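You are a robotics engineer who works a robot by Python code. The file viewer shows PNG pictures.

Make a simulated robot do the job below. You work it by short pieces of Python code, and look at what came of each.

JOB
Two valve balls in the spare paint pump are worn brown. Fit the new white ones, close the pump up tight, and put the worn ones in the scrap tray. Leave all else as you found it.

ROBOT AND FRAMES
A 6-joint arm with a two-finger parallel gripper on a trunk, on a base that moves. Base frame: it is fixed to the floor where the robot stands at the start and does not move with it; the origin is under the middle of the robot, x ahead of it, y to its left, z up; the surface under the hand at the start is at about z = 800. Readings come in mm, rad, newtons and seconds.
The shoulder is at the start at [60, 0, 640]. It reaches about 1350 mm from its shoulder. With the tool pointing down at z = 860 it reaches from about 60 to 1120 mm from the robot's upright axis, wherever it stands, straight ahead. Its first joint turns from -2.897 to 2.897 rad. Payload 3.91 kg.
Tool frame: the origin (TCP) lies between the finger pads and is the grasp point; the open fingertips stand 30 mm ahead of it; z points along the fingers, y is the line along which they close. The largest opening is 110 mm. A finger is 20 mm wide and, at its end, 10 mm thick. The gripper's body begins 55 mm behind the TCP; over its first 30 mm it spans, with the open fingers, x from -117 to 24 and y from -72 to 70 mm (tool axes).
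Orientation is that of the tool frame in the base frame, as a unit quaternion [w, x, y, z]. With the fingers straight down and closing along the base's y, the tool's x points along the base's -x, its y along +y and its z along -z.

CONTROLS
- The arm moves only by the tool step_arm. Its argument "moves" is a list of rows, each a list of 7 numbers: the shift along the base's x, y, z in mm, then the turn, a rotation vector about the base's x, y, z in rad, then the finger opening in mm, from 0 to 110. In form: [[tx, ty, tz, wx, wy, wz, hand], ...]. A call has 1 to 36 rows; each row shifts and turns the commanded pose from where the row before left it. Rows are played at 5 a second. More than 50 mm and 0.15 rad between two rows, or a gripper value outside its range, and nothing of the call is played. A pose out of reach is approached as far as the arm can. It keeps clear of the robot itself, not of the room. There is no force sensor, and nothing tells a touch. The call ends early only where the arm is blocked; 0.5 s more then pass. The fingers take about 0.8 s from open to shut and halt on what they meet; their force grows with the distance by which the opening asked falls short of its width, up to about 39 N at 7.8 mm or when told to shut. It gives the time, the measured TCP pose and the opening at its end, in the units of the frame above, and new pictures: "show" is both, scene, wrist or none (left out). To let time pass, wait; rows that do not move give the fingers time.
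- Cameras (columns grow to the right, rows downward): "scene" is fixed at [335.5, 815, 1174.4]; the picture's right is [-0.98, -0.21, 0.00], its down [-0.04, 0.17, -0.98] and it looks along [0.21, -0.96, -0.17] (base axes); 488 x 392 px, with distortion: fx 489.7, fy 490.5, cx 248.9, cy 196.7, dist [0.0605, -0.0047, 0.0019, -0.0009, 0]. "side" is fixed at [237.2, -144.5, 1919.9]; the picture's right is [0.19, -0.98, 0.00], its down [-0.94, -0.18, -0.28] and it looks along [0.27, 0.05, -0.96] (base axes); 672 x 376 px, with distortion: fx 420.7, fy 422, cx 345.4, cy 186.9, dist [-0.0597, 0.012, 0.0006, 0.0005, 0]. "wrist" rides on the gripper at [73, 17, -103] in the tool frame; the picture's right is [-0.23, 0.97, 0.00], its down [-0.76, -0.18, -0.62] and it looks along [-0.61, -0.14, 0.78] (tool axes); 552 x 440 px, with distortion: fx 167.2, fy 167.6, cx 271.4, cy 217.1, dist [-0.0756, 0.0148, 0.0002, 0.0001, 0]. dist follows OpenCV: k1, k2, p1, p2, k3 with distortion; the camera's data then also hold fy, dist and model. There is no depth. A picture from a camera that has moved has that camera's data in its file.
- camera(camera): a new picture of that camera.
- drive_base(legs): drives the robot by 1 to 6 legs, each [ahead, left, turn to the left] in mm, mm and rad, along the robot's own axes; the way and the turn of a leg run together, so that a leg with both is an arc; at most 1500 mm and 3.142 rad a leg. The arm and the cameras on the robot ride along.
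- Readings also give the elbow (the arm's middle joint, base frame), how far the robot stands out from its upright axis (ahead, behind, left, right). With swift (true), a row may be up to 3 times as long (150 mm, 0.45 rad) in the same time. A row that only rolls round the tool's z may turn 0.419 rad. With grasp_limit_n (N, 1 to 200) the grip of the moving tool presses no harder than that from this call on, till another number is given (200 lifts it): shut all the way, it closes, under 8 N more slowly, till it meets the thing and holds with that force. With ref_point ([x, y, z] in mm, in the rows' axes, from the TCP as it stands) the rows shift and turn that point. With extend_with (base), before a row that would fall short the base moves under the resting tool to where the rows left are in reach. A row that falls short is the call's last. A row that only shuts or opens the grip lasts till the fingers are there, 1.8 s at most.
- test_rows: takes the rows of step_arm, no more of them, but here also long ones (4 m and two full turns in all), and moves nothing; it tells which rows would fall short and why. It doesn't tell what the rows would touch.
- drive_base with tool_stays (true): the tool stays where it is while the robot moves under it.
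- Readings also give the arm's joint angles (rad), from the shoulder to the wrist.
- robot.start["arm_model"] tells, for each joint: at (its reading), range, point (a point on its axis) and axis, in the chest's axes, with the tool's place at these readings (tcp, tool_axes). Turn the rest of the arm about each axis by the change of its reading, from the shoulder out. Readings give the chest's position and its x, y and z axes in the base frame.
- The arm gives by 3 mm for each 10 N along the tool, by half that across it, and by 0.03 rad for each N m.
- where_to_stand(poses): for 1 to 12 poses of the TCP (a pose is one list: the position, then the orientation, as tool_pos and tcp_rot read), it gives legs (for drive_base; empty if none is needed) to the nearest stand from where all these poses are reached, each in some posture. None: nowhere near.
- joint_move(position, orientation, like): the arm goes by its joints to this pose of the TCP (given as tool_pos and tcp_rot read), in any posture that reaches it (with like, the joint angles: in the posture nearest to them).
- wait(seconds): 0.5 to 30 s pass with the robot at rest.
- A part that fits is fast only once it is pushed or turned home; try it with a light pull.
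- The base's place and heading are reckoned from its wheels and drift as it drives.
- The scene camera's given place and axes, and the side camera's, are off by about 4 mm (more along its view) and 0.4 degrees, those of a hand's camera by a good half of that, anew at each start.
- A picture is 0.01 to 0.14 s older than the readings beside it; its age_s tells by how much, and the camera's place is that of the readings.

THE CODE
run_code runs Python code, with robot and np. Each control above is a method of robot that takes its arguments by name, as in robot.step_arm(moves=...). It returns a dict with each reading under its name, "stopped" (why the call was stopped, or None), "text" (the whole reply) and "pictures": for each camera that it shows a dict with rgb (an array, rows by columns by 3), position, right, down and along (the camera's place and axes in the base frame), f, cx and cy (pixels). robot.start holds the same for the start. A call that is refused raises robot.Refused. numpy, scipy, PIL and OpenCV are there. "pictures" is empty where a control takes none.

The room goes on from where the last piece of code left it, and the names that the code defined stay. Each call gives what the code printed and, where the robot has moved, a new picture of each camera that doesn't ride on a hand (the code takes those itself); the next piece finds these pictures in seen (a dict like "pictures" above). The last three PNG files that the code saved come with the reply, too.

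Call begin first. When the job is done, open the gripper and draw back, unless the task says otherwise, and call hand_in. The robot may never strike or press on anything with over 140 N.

Request:
begin()

```text
The code runs in /workdir/runs/start0.
t: 0.0
tool_pos: [628.3, 311.1, 1246.7]
tcp_rot: [-0.001, 0.0, 1.0, -0.001]
width: 109.9
joint angles: [-0.501, 0.176, 0.0, 1.03, -0.002, 1.934, 0.501]
elbow: [187.5, 73.1, 1215.7]
robot x, y, heading: [0.3, -1.9, 0.001]
stands out: [750.0, 305.0, 381.0, 305.0]
chest position: [62.4, 1.3, 639.3]
chest axes: [[1.0, 0.0, -0.0034], [0.0, 1.0, -0.0013], [0.0034, 0.0013, 1.0]]
at 0 s; pictures: scene, side
```

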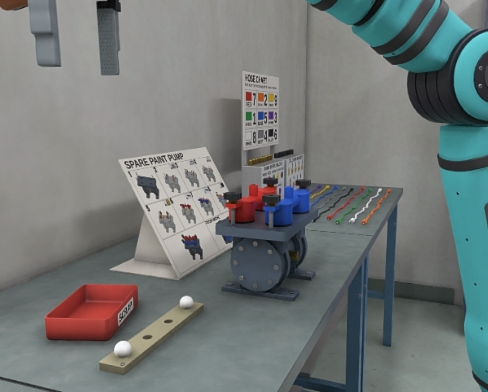

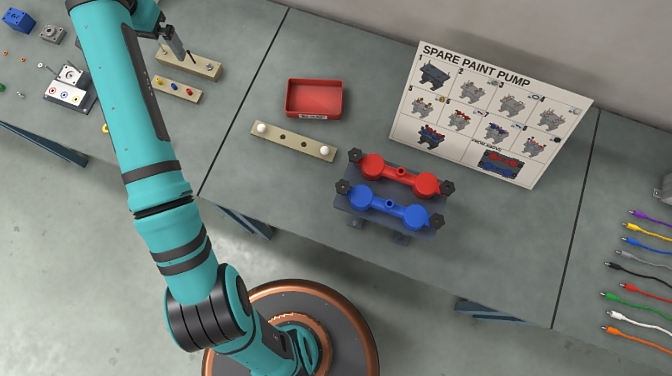

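```python
from PIL import Image
import cv2
print(robot.start.keys())
print(robot.start['arm_model'])
print(robot.start['text'])
def save(p,name,sc=2,crop=None):
    a=p['rgb'] if isinstance(p,dict) else p
    im=Image.fromarray(np.asarray(a).astype(np.uint8))
    if crop: im=im.crop(crop)
    im=im.resize((int(im.width*sc),int(im.height*sc)),Image.LANCZOS)
    im.save(name)
P=robot.start['pictures']
print({k:{kk:vv for kk,vv in v.items() if kk!='rgb'} for k,v in P.items()})
save(P['side'],'a.png',4,(230,20,610,260))
save(P['scene'],'b.png',4,(20,120,340,390))
r=robot.camera(camera='wrist')
save(r['pictures']['wrist'],'c.png',2)
print({kk:vv for kk,vv in r['pictures']['wrist'].items() if kk!='rgb'})
```

```text
dict_keys(['stopped', 'text', 't', 'tool_pos', 'tcp_rot', 'width', 'joint angles', 'elbow', 'robot x, y, heading', 'stands out', 'chest position', 'chest axes', 'pictures', 'arm_model'])
{'at': [-0.50056, 0.17575, 0.0, 1.03009, -0.00105, 1.93365, 0.50039], 'range': [[-2.86234, 2.86234], [-1.46608, 2.05949], [0.0, 0.0], [0.03491, 2.56563], [-2.86234, 2.86234], [-2.00713, 2.00713], [-3.00197, 3.00197]], 'point': [[-1.7, -0.6, -149.3], [-2.2, -0.8, 0.7], [24.5, 13.8, 175.9], [126.8, 70.0, 576.8], [255.4, 140.4, 683.1], [559.9, 307.1, 817.1], [560.3, 307.2, 747.1]], 'axis': [[0.0034, 0.0013, -1.0], [-0.48, 0.8773, -0.0005], [0.0, 0.0, 0.0], [-0.48, 0.8773, -0.0005], [0.8183, 0.4479, 0.3603], [-0.4796, 0.8775, -0.0014], [0.0058, 0.0016, -1.0]], 'slides': [False, False, False, False, False, False, False], 'tcp': [561.1, 307.4, 612.1], 'tool_axes': [[-1.0, 0.0001, -0.0058], [0.0001, 1.0, 0.0016], [0.0058, 0.0016, -1.0]]}
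t: 0.0
tool_pos: [628.3, 311.1, 1246.7]
tcp_rot: [-0.001, 0.0, 1.0, -0.001]
width: 109.9
joint angles: [-0.501, 0.176, 0.0, 1.03, -0.002, 1.934, 0.501]
elbow: [187.5, 73.1, 1215.7]
robot x, y, heading: [0.3, -1.9, 0.001]
stands out: [750.0, 305.0, 381.0, 305.0]
chest position: [62.4, 1.3, 639.3]
chest axes: [[1.0, 0.0, -0.0034], [0.0, 1.0, -0.0013], [0.0034, 0.0013, 1.0]]
{'scene': {'position': array([ 335.5,  815. , 1174.4]), 'right': array([-0.9774, -0.2113,  0.    ]), 'down': array([-0.0365,  0.169 , -0.9849]), 'along': array([ 0.2081, -0.9627, -0.1729]), 'f': 489.7, 'cx': 248.9, 'cy': 196.7, 'fy': 490.5, 'dist': array([ 0.0605, -0.0047,  0.0019, -0.0009,  0.    ]), 'model': 'radial', 'age_s': 0.014}, 'wrist': {'position': array([ 556.9,  329.1, 1348.4]), 'right': array([ 0.2265,  0.974 , -0.0011]), 'down': array([ 0.7623, -0.1765,  0.6226]), 'along': array([ 0.6063, -0.1419, -0.7825]), 'f': 167.2, 'cx': 271.4, 'cy': 217.1, 'fy': 167.6, 'dist': array([-0.0756,  0.0148,  0.0002,  0.0001,  0.    ]), 'model': 'radial', 'age_s': 0.037}, 'side': {'position': array([ 237.2, -144.5, 1919.9]), 'right': array([ 0.1906, -0.9817,  0.    ]), 'down': array([-0.9431, -0.1831, -0.2776]), 'along': array([ 0.2725,  0.0529, -0.9607]), 'f': 420.7, 'cx': 345.4, 'cy': 186.9, 'fy': 422.0, 'dist': array([-0.0597,  0.012 ,  0.0006,  0.0005,  0.    ]), 'model': 'radial', 'age_s': 0.023}}
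{'position': array([ 556.9,  329.1, 1348.4]), 'right': array([ 0.2265,  0.974 , -0.0011]), 'down': array([ 0.7623, -0.1765,  0.6226]), 'along': array([ 0.6063, -0.1419, -0.7825]), 'f': 167.2, 'cx': 271.4, 'cy': 217.1, 'fy': 167.6, 'dist': array([-0.0756,  0.0148,  0.0002,  0.0001,  0.    ]), 'model': 'radial', 'age_s': 0.037}
at 0 s; pictures: a.png, b.png, c.png
```

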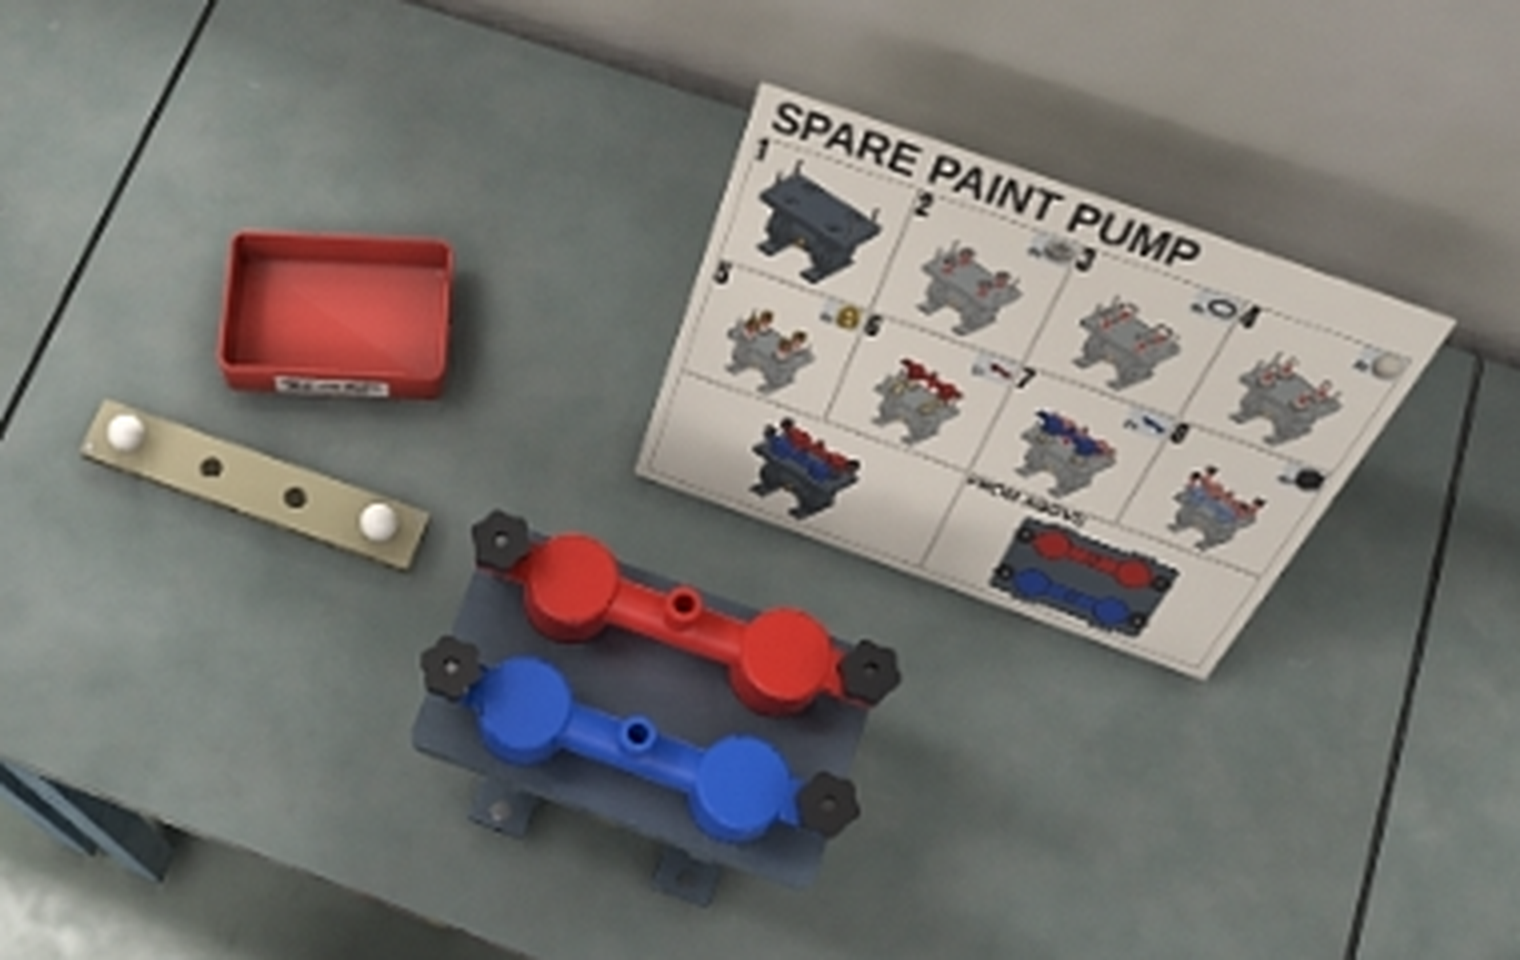

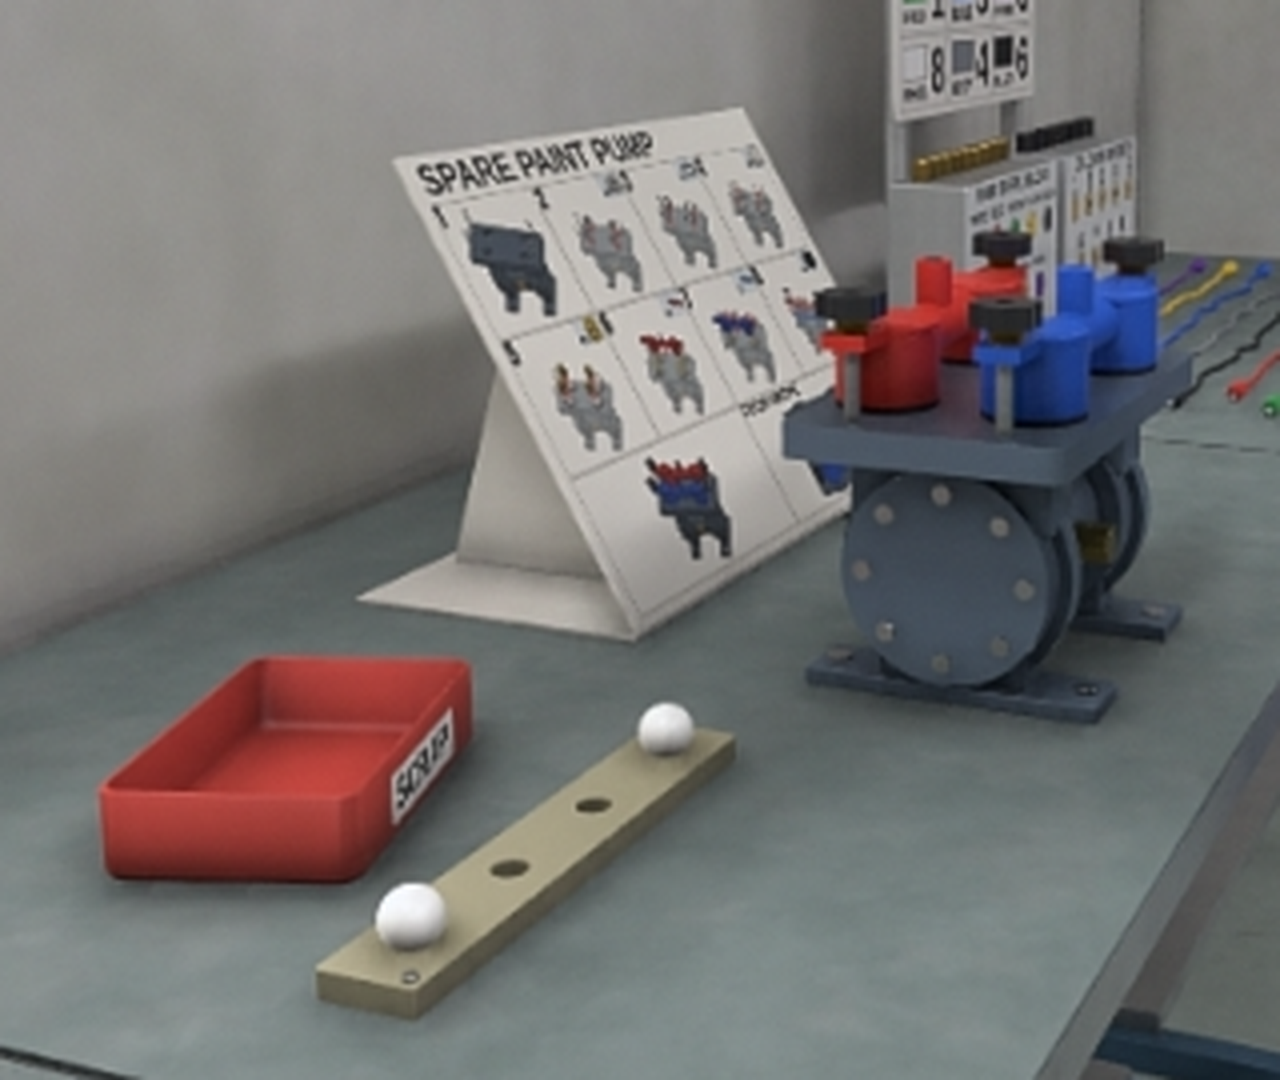

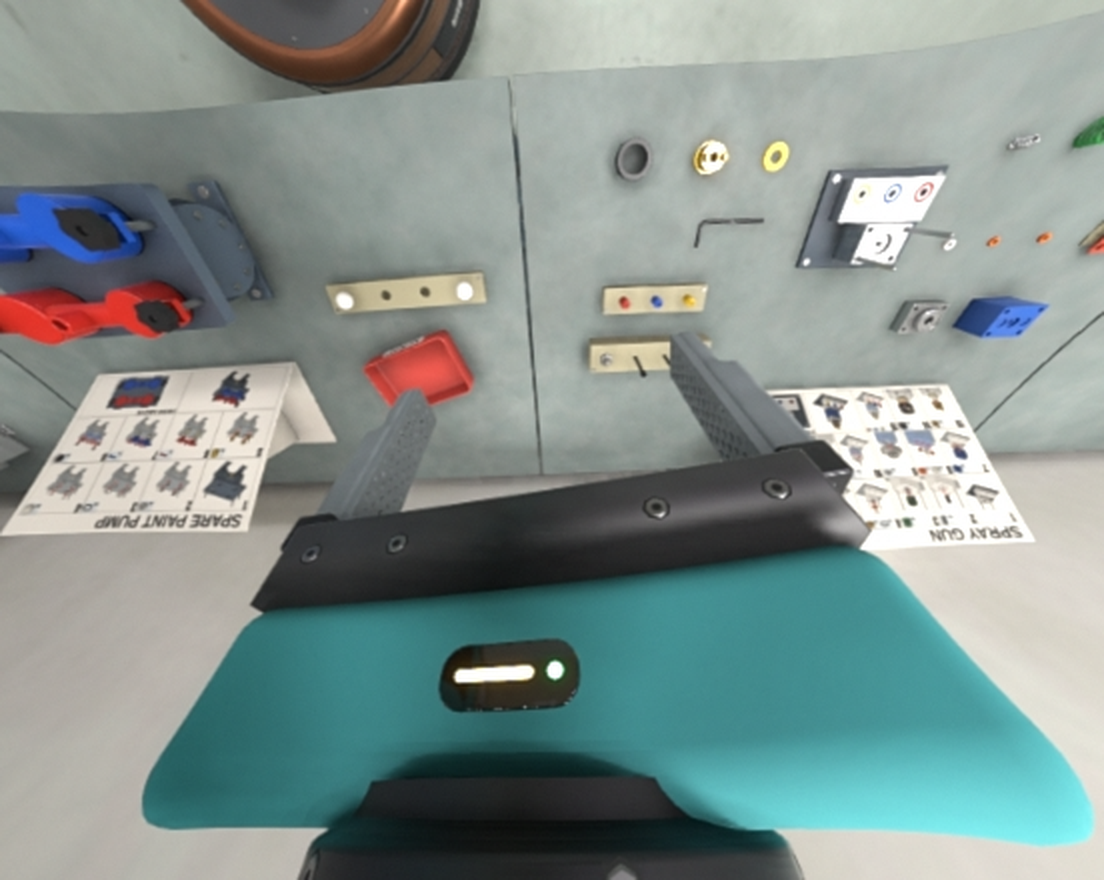

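```python
from scipy.spatial.transform import Rotation as Rot
def K(c): return np.array([[c['f'],0,c['cx']],[0,c['fy'],c['cy']],[0,0,1.]])
def Rc(c):
    M=np.array([c['right'],c['down'],c['along']],float)
    u,s,vt=np.linalg.svd(M); return u@vt
def undist(c,uv):
    uv=np.array(uv,float).reshape(-1,2)
    xd=(uv[:,0]-c['cx'])/c['f']; yd=(uv[:,1]-c['cy'])/c['fy']
    k1,k2,p1,p2,k3=c['dist']; x=xd.copy(); y=yd.copy()
    for i in range(60):
        r2=x*x+y*y; k=1+k1*r2+k2*r2**2+k3*r2**3
        dx=2*p1*x*y+p2*(r2+2*x*x); dy=p1*(r2+2*y*y)+2*p2*x*y
        x=(xd-dx)/k; y=(yd-dy)/k
    return np.c_[x,y]
def ray(c,uv):
    n=undist(c,uv)[0]; d=Rc(c).T@np.array([n[0],n[1],1.]); return np.array(c['position'],float),d/np.linalg.norm(d)
def onz(c,uv,z):
    o,d=ray(c,uv); return o+d*(z-o[2])/d[2]
def proj(c,X):
    X=np.array(X,float); s=X.ndim==1; X=X.reshape(-1,3)
    q=(X-c['position'])@Rc(c).T; x=q[:,0]/q[:,2]; y=q[:,1]/q[:,2]
    k1,k2,p1,p2,k3=c['dist']; r2=x*x+y*y; k=1+k1*r2+k2*r2**2+k3*r2**3
    u=c['f']*(x*k+2*p1*x*y+p2*(r2+2*x*x))+c['cx']; v=c['fy']*(y*k+p1*(r2+2*y*y)+2*p2*x*y)+c['cy']
    o=np.c_[u,v]; return o[0] if s else o
def tri(obs):
    A=np.zeros((3,3)); b=np.zeros(3); R=[]
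    for c,uv in obs:
        o,d=ray(c,uv); M=np.eye(3)-np.outer(d,d); A+=M; b+=M@o; R.append((o,M))
    X=np.linalg.solve(A,b); return X,[round(float(np.linalg.norm(M@(X-o))),1) for o,M in R]
np.set_printoptions(precision=2,suppress=True,linewidth=150)
S=P['side'];C=P['scene']
def sd(x,y): return (230+(x+.5)/4-.5,20+(y+.5)/4-.5)
def sc(x,y): return (20+(x+.5)/4-.5,120+(y+.5)/4-.5)
for n,a,b in [('ballL',(125,432),(411,916)),('ballR',(378,522),(666,729)),('knobRL',(500,540),(852,292)),('knobBL',(451,666),(1003,300)),('knobRR',(871,670),(1002,235)),('knobBR',(829,804),(1133,240)),('redport',(682,603),(934,259)),('blueport',(637,734),(1075,267)),('sheetTL',(762,83),(393,160)),('sheetTR',(1455,320),(742,108)),('sheetBL',(637,471),(634,637)),('hole1',(211,467),(510,868)),('hole2',(294,497),(593,805))]:
    print(n,*tri([(S,sd(*a)),(C,sc(*b))]))
```

```text
ballL [668.91 182.74 825.64] [4.0, 4.0]
ballR [636.26  -6.86 825.69] [4.0, 4.0]
knobRL [ 569.08 -101.48 1017.64] [3.0, 3.0]
knobBL [ 491.19  -88.16 1018.29] [2.2, 2.2]
knobRR [ 532.61 -319.3  1017.52] [3.4, 3.4]
knobBR [ 453.12 -305.82 1018.36] [2.8, 2.8]
redport [ 550.82 -209.17 1018.78] [3.4, 3.4]
blueport [ 471.93 -196.33 1018.53] [2.7, 2.7]
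sheetTL [ 861.62 -203.85 1067.19] [4.2, 4.2]
sheetTR [ 785.57 -616.19 1068.63] [4.9, 4.9]
sheetBL [ 716.34 -177.96  805.49] [4.6, 4.6]
hole1 [658.24 119.1  815.27] [4.1, 4.1]
hole2 [647.33  56.37 815.32] [3.9, 3.9]
at 0 s; pictures: none, as the robot has not moved
```

```python
R0=np.diag([-1.,1,-1])
def Rz(a): return Rot.from_rotvec([0,0,a]).as_matrix()
def Rv(v): return Rot.from_rotvec(v).as_matrix()
def q2R(q): return Rot.from_quat([q[1],q[2],q[3],q[0]]).as_matrix()
def R2q(R):
    q=Rot.from_matrix(R).as_quat(); return [q[3],q[0],q[1],q[2]]
def Ry_(yaw,tilt=0): # tilt>0: fingers lean toward the hand's front (base +x at yaw 0)
    return Rz(yaw)@Rv([0,-tilt,0])@R0
class St: pass
st=St(); st.p=np.array(robot.start['tool_pos'],float); st.R=q2R(robot.start['tcp_rot']); st.w=110; st.last=robot.start
def yaw_of(R): 
    M=R@R0; return np.arctan2(M[1,0],M[0,0])
def rep(r):
    R=q2R(r['tcp_rot'])
    print('t',r['t'],'pos',r['tool_pos'],'err',np.array(r['tool_pos'])-st.p,'rerr',np.round(Rot.from_matrix(R@st.R.T).as_rotvec()*1000),'yaw %.3f'%yaw_of(R),'w',r['width'],'q',r['joint angles'],'STOP '+str(r['stopped']) if r['stopped'] else '')
def play(rows,quiet=False,**kw):
    r=None
    for i in range(0,len(rows),36):
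        ch=rows[i:i+36]
        r=robot.step_arm(moves=[[float(x) for x in row] for row in ch],**kw)
        for row in ch:
            st.p=st.p+np.array(row[:3]); st.R=Rv(row[3:6])@st.R; st.w=row[6]
        st.last=r
        if r['stopped']:
            rep(r); print(r['text'])
            st.p=np.array(r['tool_pos'],float); st.R=q2R(r['tcp_rot'])
            raise RuntimeError('stopped: '+str(r['stopped']))
    if not quiet: rep(r)
    return r
def mkrows(p0,Ra,p,R,w,step=40,astep=0.13):
    d=np.array(p,float)-p0; rv=Rot.from_matrix(R@Ra.T).as_rotvec()
    n=max(1,int(np.ceil(max(np.linalg.norm(d)/step,np.linalg.norm(rv)/astep)-1e-9)))
    return [list(d/n)+list(rv/n)+[w]]*n
def go(p=None,R=None,w=None,step=40,astep=0.13,**kw):
    p=st.p if p is None else p; R=st.R if R is None else R; w=st.w if w is None else w
    return play(mkrows(st.p,st.R,p,R,w,step,astep),**kw)
def rel(d,**kw): return go(st.p+np.array(d,float),**kw)
def grip(w,**kw): return play([[0,0,0,0,0,0,w]],**kw)
shots={}
def cam(n='wrist',key=None):
    c=robot.camera(camera=n)['pictures'][n]
    if key: shots[key]=c
    return c
PY=np.radians(-9.9)
go([560,-200,1200],Ry_(PY))
c=cam('wrist','top1'); save(c,'a.png',2.5)
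```

```text
t 4.0 pos [558.0, -198.8, 1200.3] err [-2.   1.2  0.3] rerr [ 4. -2. -3.] yaw -0.176 w 109.9 q [0.382, -0.058, 0.0, 1.391, 0.003, 1.805, -0.208]
at 4 s; pictures: scene, side, a.png
```

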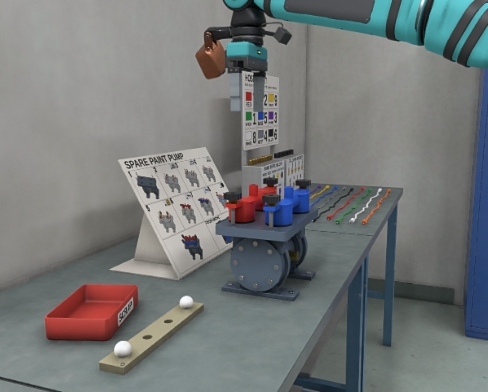

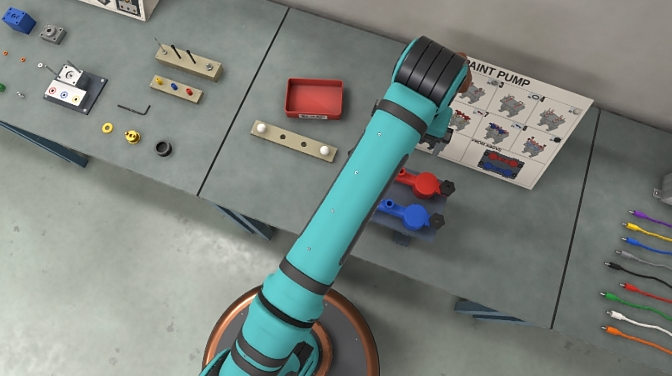

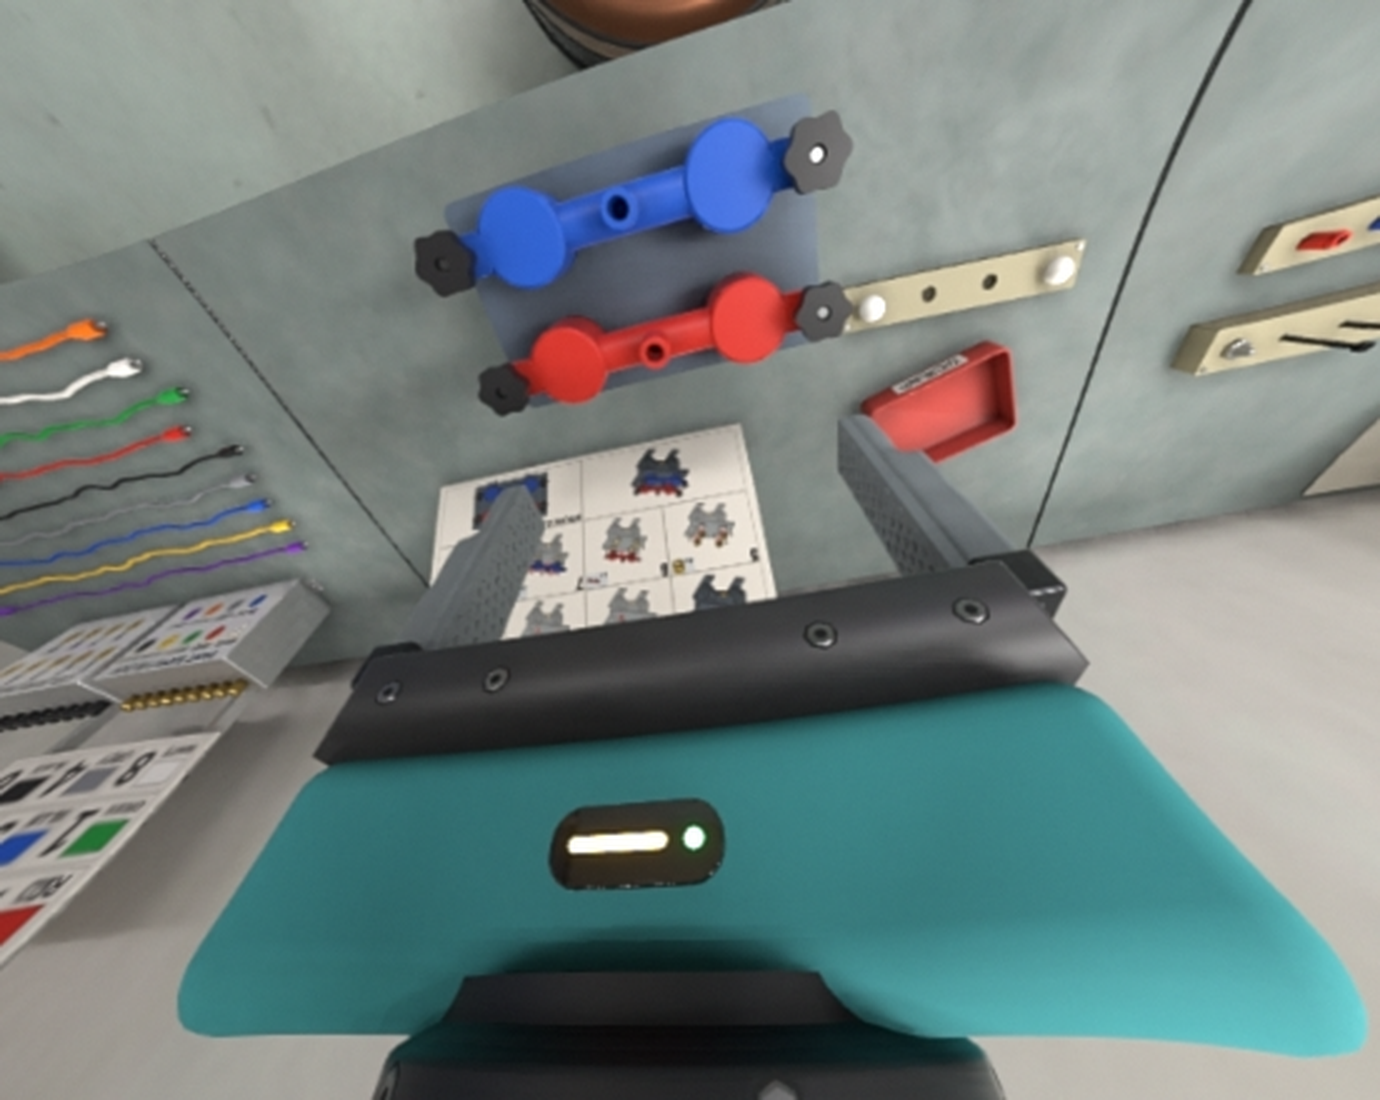

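```python
U=np.array([np.cos(PY),np.sin(PY),0]); V=np.array([-np.sin(PY),np.cos(PY),0]); Z=np.array([0,0,1.])
go([690,-390,1180],Ry_(PY,0.7))
go([745,-400,1045],Ry_(PY,0.7))
c=cam('wrist','sheet1'); 
def rectify(c,O,ex,ey,w,h,sc):
    xs,ys=np.meshgrid(np.arange(int(w*sc))/sc,np.arange(int(h*sc))/sc)
    X=np.array(O)+xs[...,None]*ex+ys[...,None]*ey
    uv=proj(c,X.reshape(-1,3)).reshape(xs.shape+(2,)).astype(np.float32)
    return cv2.remap(np.asarray(c['rgb']).astype(np.uint8),uv[...,0],uv[...,1],cv2.INTER_CUBIC)
TL=np.array([861.6,-203.9,1067.2]);TR=np.array([785.6,-616.2,1068.6]);BL=np.array([716.3,-178,805.5])
ex=(TR-TL)/np.linalg.norm(TR-TL); ey=(BL-TL)/np.linalg.norm(BL-TL)
save(c,'a.png',2)
save(rectify(c,TL-10*ex-10*ey,ex,ey,440,320,3.5),'b.png',1)
```

```text
t 5.8 pos [687.3, -391.9, 1179.2] err [-2.7 -1.9 -0.8] rerr [3. 4. 1.] yaw -0.174 w 109.9 q [0.641, 0.054, 0.0, 1.401, 0.34, 1.068, -0.539] 
t 7.2 pos [744.1, -401.9, 1044.9] err [-0.9 -1.9 -0.1] rerr [3. 4. 1.] yaw -0.174 w 109.9 q [0.602, 0.124, 0.0, 1.564, 0.372, 0.838, -0.592]
at 7 s; pictures: scene, side, a.png, b.png
```

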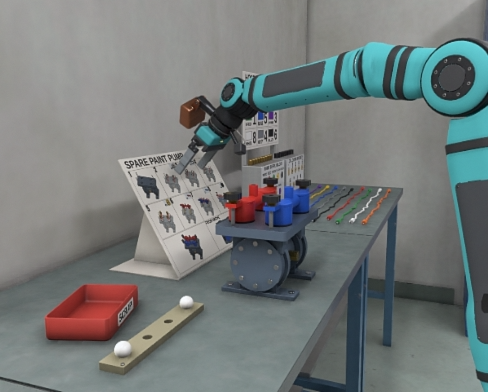

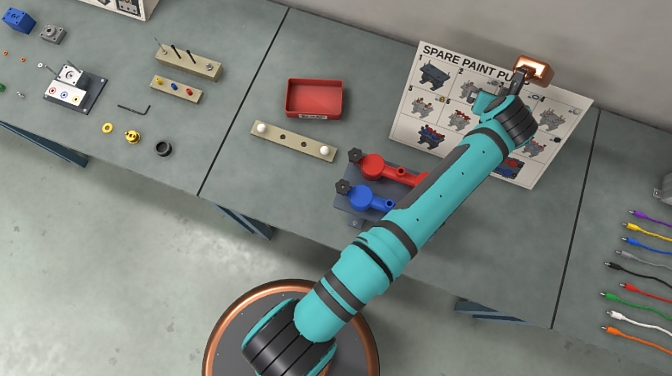

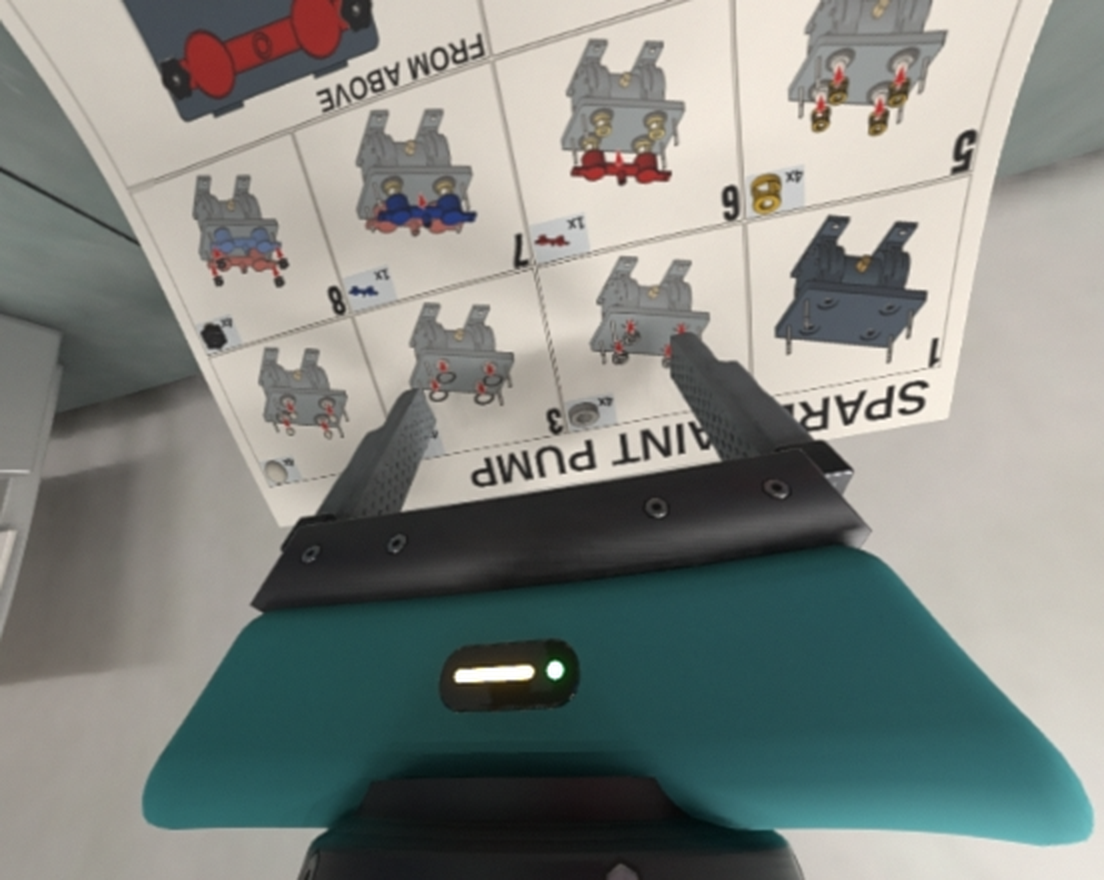

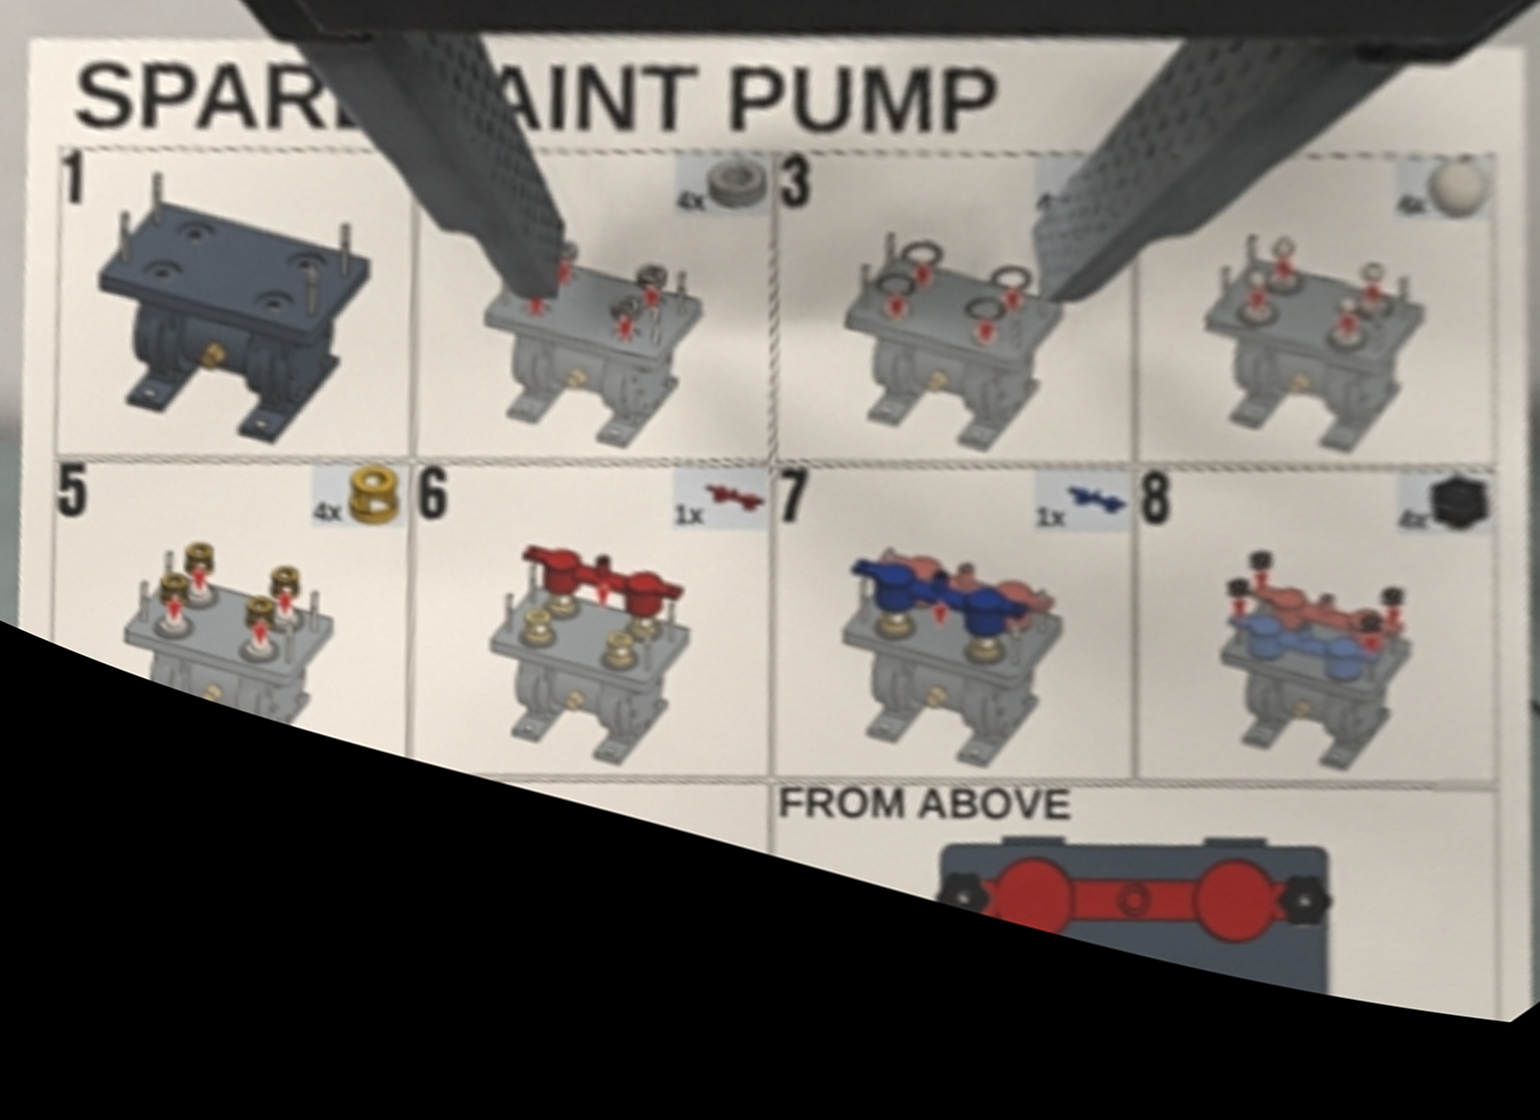

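```python
def shot(key):
    r=robot.camera(camera='wrist'); c=r['pictures']['wrist']
    c['tp']=np.array(st.last['tool_pos'],float); c['tR']=q2R(st.last['tcp_rot']); shots[key]=c; return c
go([690,-390,1180],Ry_(PY,0.7))
PC=np.array([511.5,-203.5,0])
go(PC+30*U+1100*Z,Ry_(PY)); robot.wait(seconds=0.5); r=grip(110); c=shot('v1'); save(c,'a.png',2.5)
print(robot.camera(camera='wrist')['text'])
go(PC+0*U+40*V+1100*Z,Ry_(PY+np.pi/2)); r=grip(110); c=shot('v2'); save(c,'b.png',2.5)
go(PC+0*U-40*V+1100*Z,Ry_(PY)); 
go(PC+0*U-40*V+1100*Z,Ry_(PY-np.pi/2)); r=grip(110); c=shot('v3'); save(c,'c.png',2.5)
for k in ['v1','v2','v3']:
    c=shots[k]; print(c['tR'].T@(c['position']-c['tp']), np.round(Rc(c)@c['tR'],4).tolist())
```

```text
t 8.8 pos [690.4, -392.0, 1178.2] err [ 0.4 -2.  -1.8] rerr [3. 4. 1.] yaw -0.174 w 109.9 q [0.639, 0.059, 0.0, 1.396, 0.339, 1.068, -0.534] 
t 10.7 pos [537.8, -211.0, 1101.9] err [-3.25 -2.34  1.9 ] rerr [-0. -0. -3.] yaw -0.176 w 109.9 q [0.417, -0.117, 0.0, 1.635, 0.0, 1.621, -0.241] 
t 11.4 pos [538.0, -211.0, 1101.8] err [-3.05 -2.34  1.8 ] rerr [ 2.  2. -1.] yaw -0.174 w 109.9 q [0.417, -0.117, 0.0, 1.634, 0.002, 1.623, -0.243] 
taken
t 14.6 pos [518.8, -165.2, 1101.2] err [ 0.42 -1.1   1.2 ] rerr [0. 6. 1.] yaw 1.399 w 109.9 q [0.346, -0.176, 0.0, 1.691, -0.002, 1.63, -1.744] 
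t 14.8 pos [518.7, -165.4, 1101.3] err [ 0.32 -1.3   1.3 ] rerr [0. 6. 1.] yaw 1.399 w 109.9 q [0.346, -0.176, 0.0, 1.691, -0.002, 1.63, -1.745] 
t 17.9 pos [504.1, -244.7, 1100.9] err [-0.52 -1.8   0.9 ] rerr [ 6. -1.  1.] yaw -0.172 w 109.9 q [0.508, -0.145, 0.0, 1.663, 0.005, 1.621, -0.333] 
t 20.9 pos [503.9, -244.7, 1102.1] err [-0.72 -1.8   2.1 ] rerr [-2. -1.  1.] yaw -1.742 w 109.9 q [0.506, -0.145, 0.0, 1.663, 0.0, 1.62, 1.239] 
t 21.1 pos [503.9, -244.8, 1102.1] err [-0.72 -1.9   2.1 ] rerr [ 0. -0.  1.] yaw -1.742 w 109.9 q [0.506, -0.143, 0.0, 1.663, 0.0, 1.62, 1.237] 
[  71.98   17.92 -103.51] [[-0.229, 0.9734, -0.0019], [-0.7613, -0.1803, -0.6228], [-0.6066, -0.1412, 0.7823]]
[  72.93   16.5  -104.27] [[-0.226, 0.9741, -0.0019], [-0.7627, -0.1781, -0.6218], [-0.606, -0.1391, 0.7832]]
[  72.68   17.67 -102.3 ] [[-0.2275, 0.9738, 0.0011], [-0.7622, -0.1774, -0.6226], [-0.6061, -0.1425, 0.7825]]
at 21 s; pictures: scene, side, a.png, b.png, c.png
```

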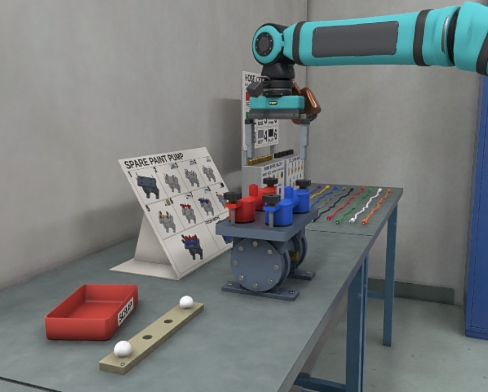

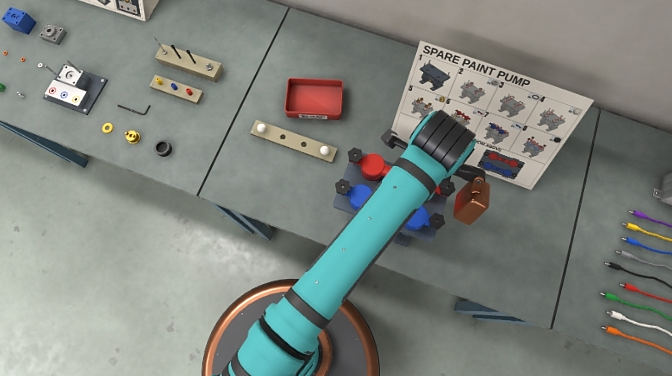

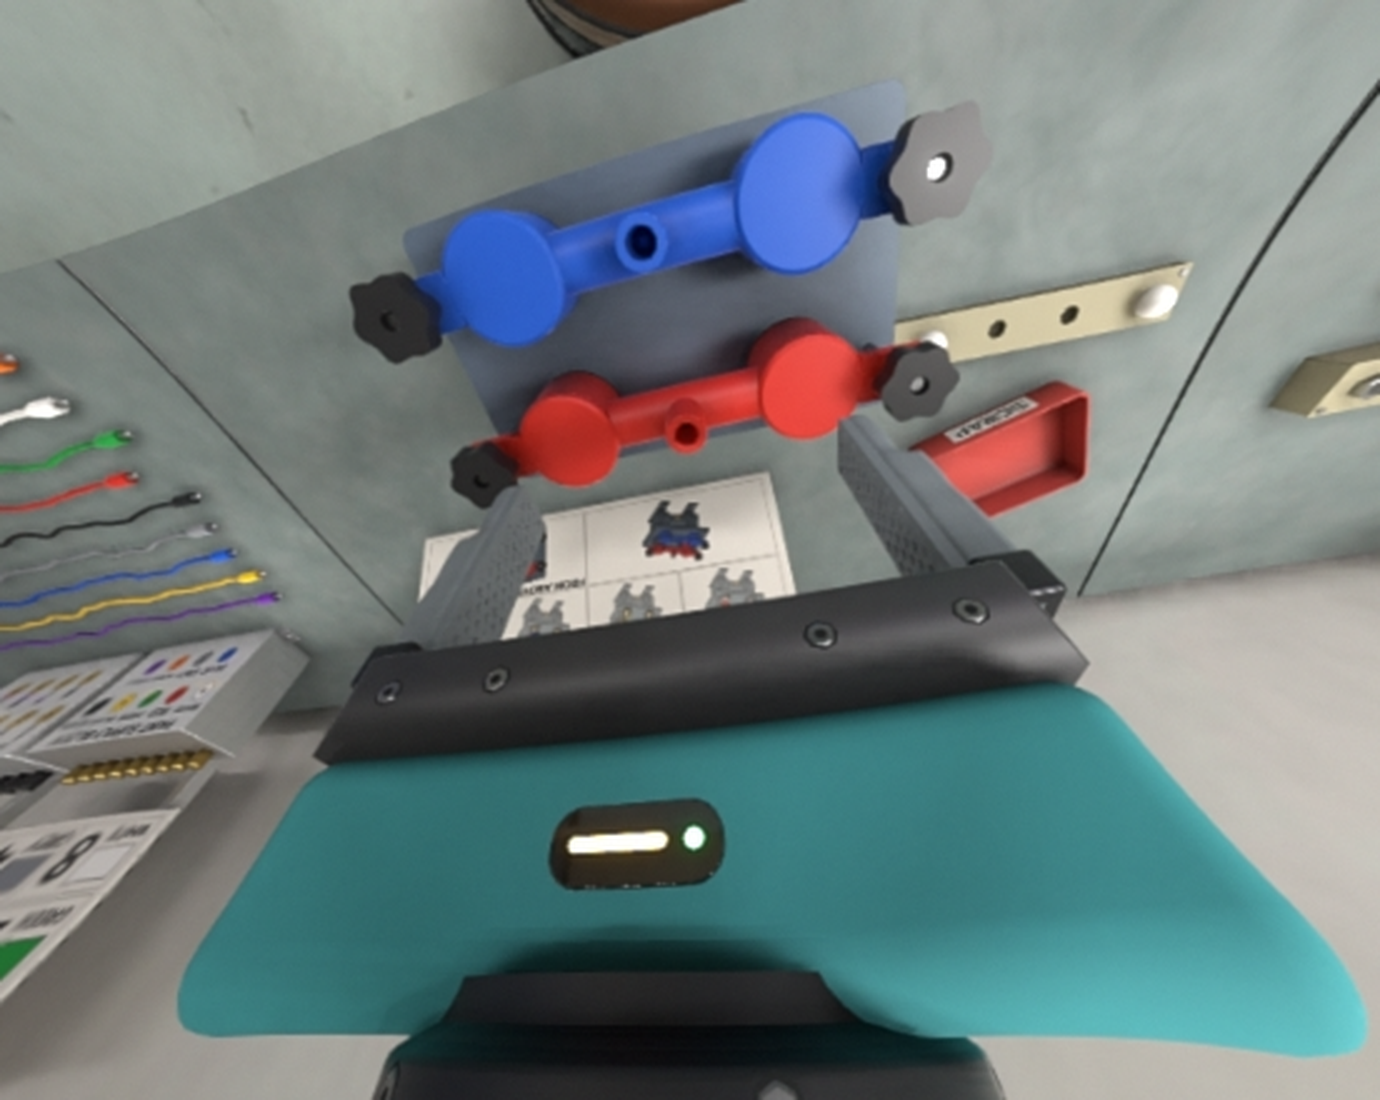

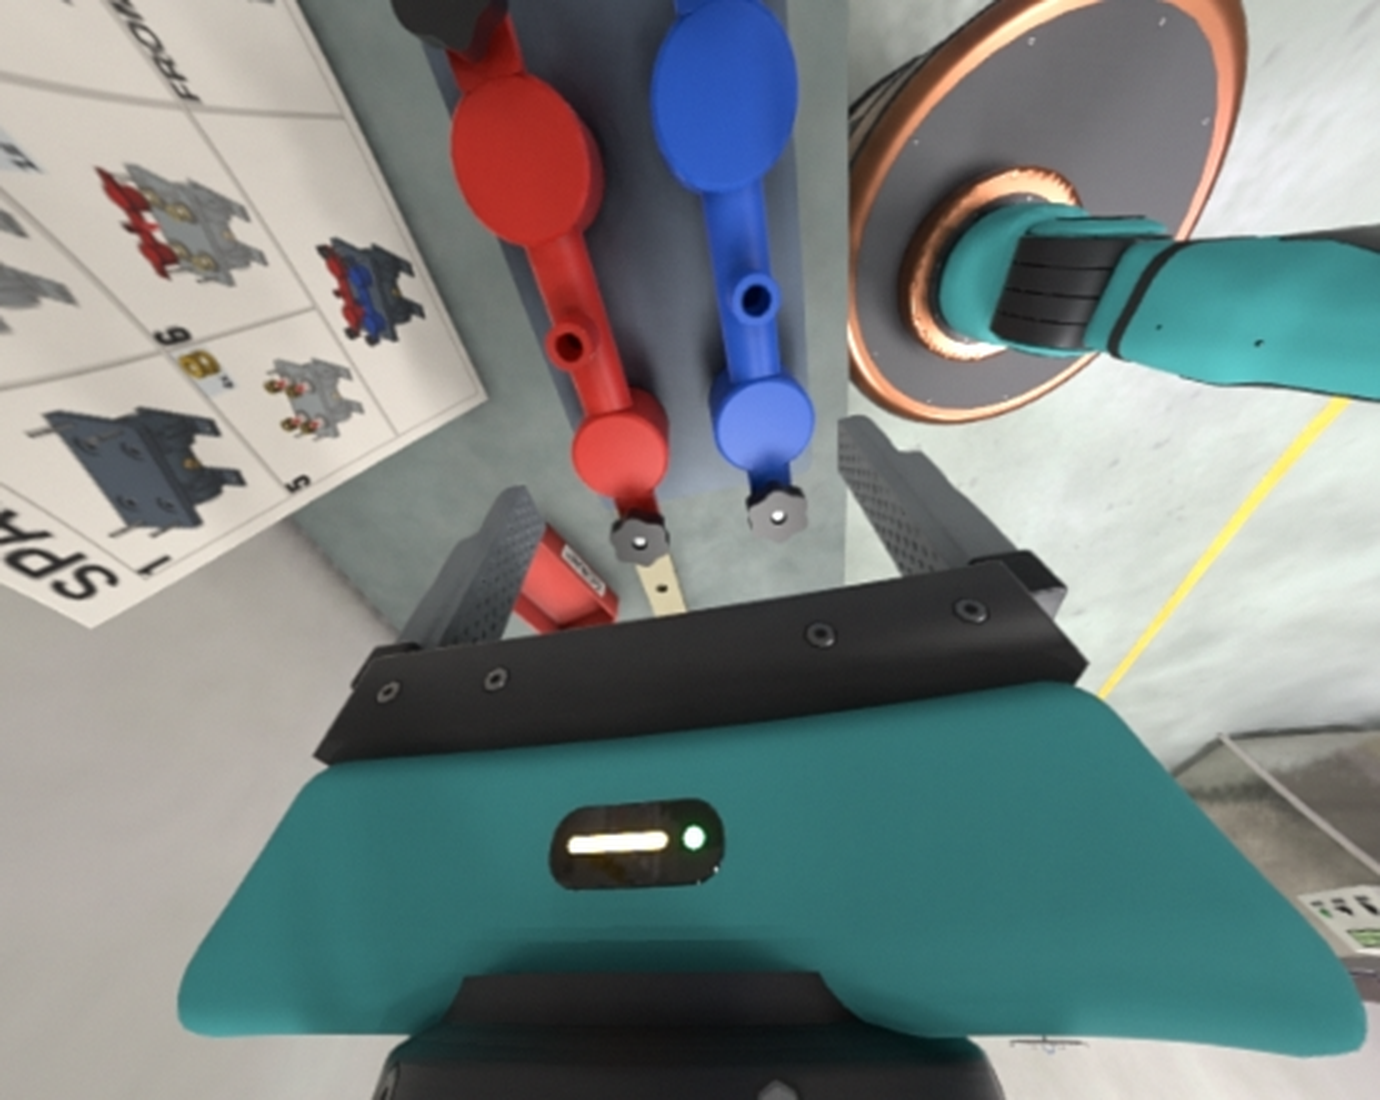

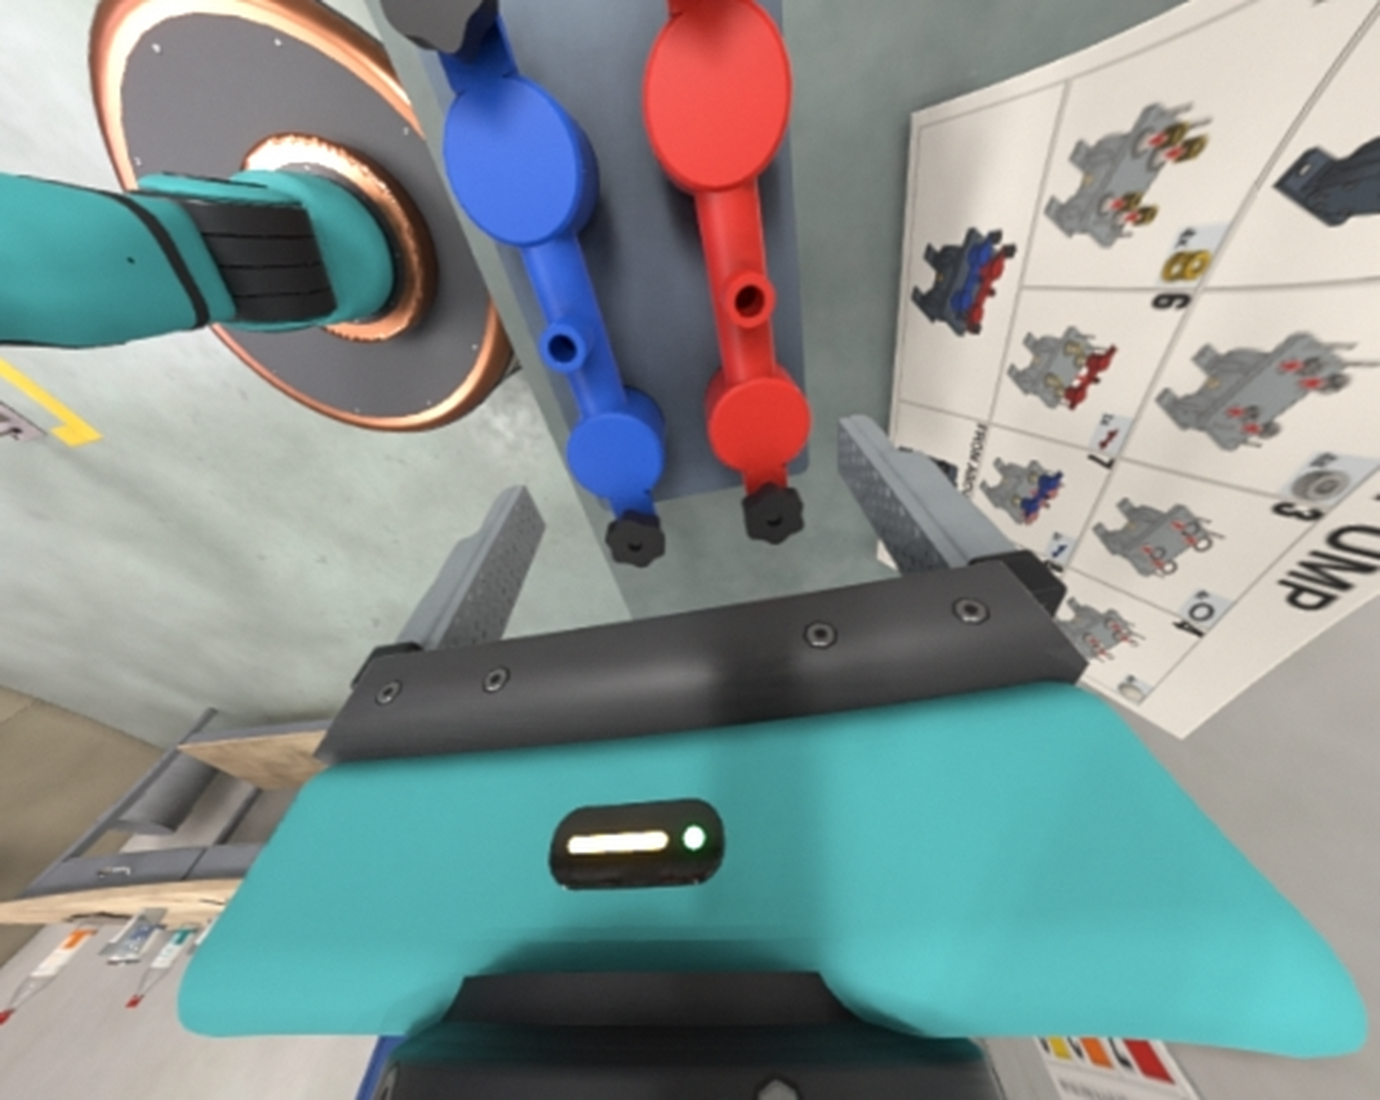

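```python
def settle(): return play([[0,0,0,0,0,0,st.w]]*2,quiet=True)
go(PC+0*U-20*V+1120*Z,Ry_(PY-np.pi*0.85)); settle(); c=shot('v4')
go(PC+0*U+20*V+1120*Z,Ry_(PY-np.pi*0.4)); 
go(PC+30*U+90*V+1090*Z,Ry_(PY)); settle(); c=shot('v5')
go(PC+30*U-90*V+1090*Z,Ry_(PY)); settle(); c=shot('v6')
go(PC-50*U+0*V+1080*Z,Ry_(PY)); settle(); c=shot('v7')
def topview(c,cen,z,w=300,h=180,sc=3):
    # image: right = -V , up = +U
    O=np.array([cen[0],cen[1],z])+V*w/2+U*h/2
    return rectify(c,O,-V,-U,w,h,sc)
ims=[topview(shots[k],PC,1016,sc=2.5) for k in ['top1','v1','v2','v3','v4','v5','v6','v7']]
save(np.vstack([np.hstack(ims[0:2]),np.hstack(ims[2:4])]),'a.png',1)
save(np.vstack([np.hstack(ims[4:6]),np.hstack(ims[6:8])]),'b.png',1)
save(shots['v7'],'c.png',2.5)
```

```text
t 23.4 pos [508.3, -225.4, 1119.9] err [ 0.24 -2.2  -0.1 ] rerr [-3.  4.  1.] yaw -2.843 w 109.9 q [0.464, -0.148, 0.0, 1.632, -0.003, 1.66, 2.377] 
t 26.6 pos [514.9, -185.7, 1120.5] err [-0.04 -1.9   0.5 ] rerr [ 0. -3.  2.] yaw -1.428 w 109.9 q [0.391, -0.168, 0.0, 1.649, 0.002, 1.655, 1.037] 
t 29.2 pos [556.0, -122.1, 1090.5] err [-0.53 -2.1   0.5 ] rerr [6. 1. 1.] yaw -0.172 w 109.9 q [0.243, -0.141, 0.0, 1.681, 0.005, 1.6, -0.07] 
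t 31.2 pos [527.0, -298.2, 1092.0] err [ 1.42 -0.88  2.  ] rerr [ 8. -5. -1.] yaw -0.174 w 109.9 q [0.574, -0.068, 0.0, 1.604, 0.009, 1.602, -0.398] 
t 33.3 pos [463.0, -195.9, 1080.1] err [ 0.76 -1.    0.1 ] rerr [ 5. -6. -1.] yaw -0.174 w 109.9 q [0.457, -0.25, 0.0, 1.792, 0.007, 1.595, -0.281]
at 34 s; pictures: scene, side, a.png, b.png, c.png
```

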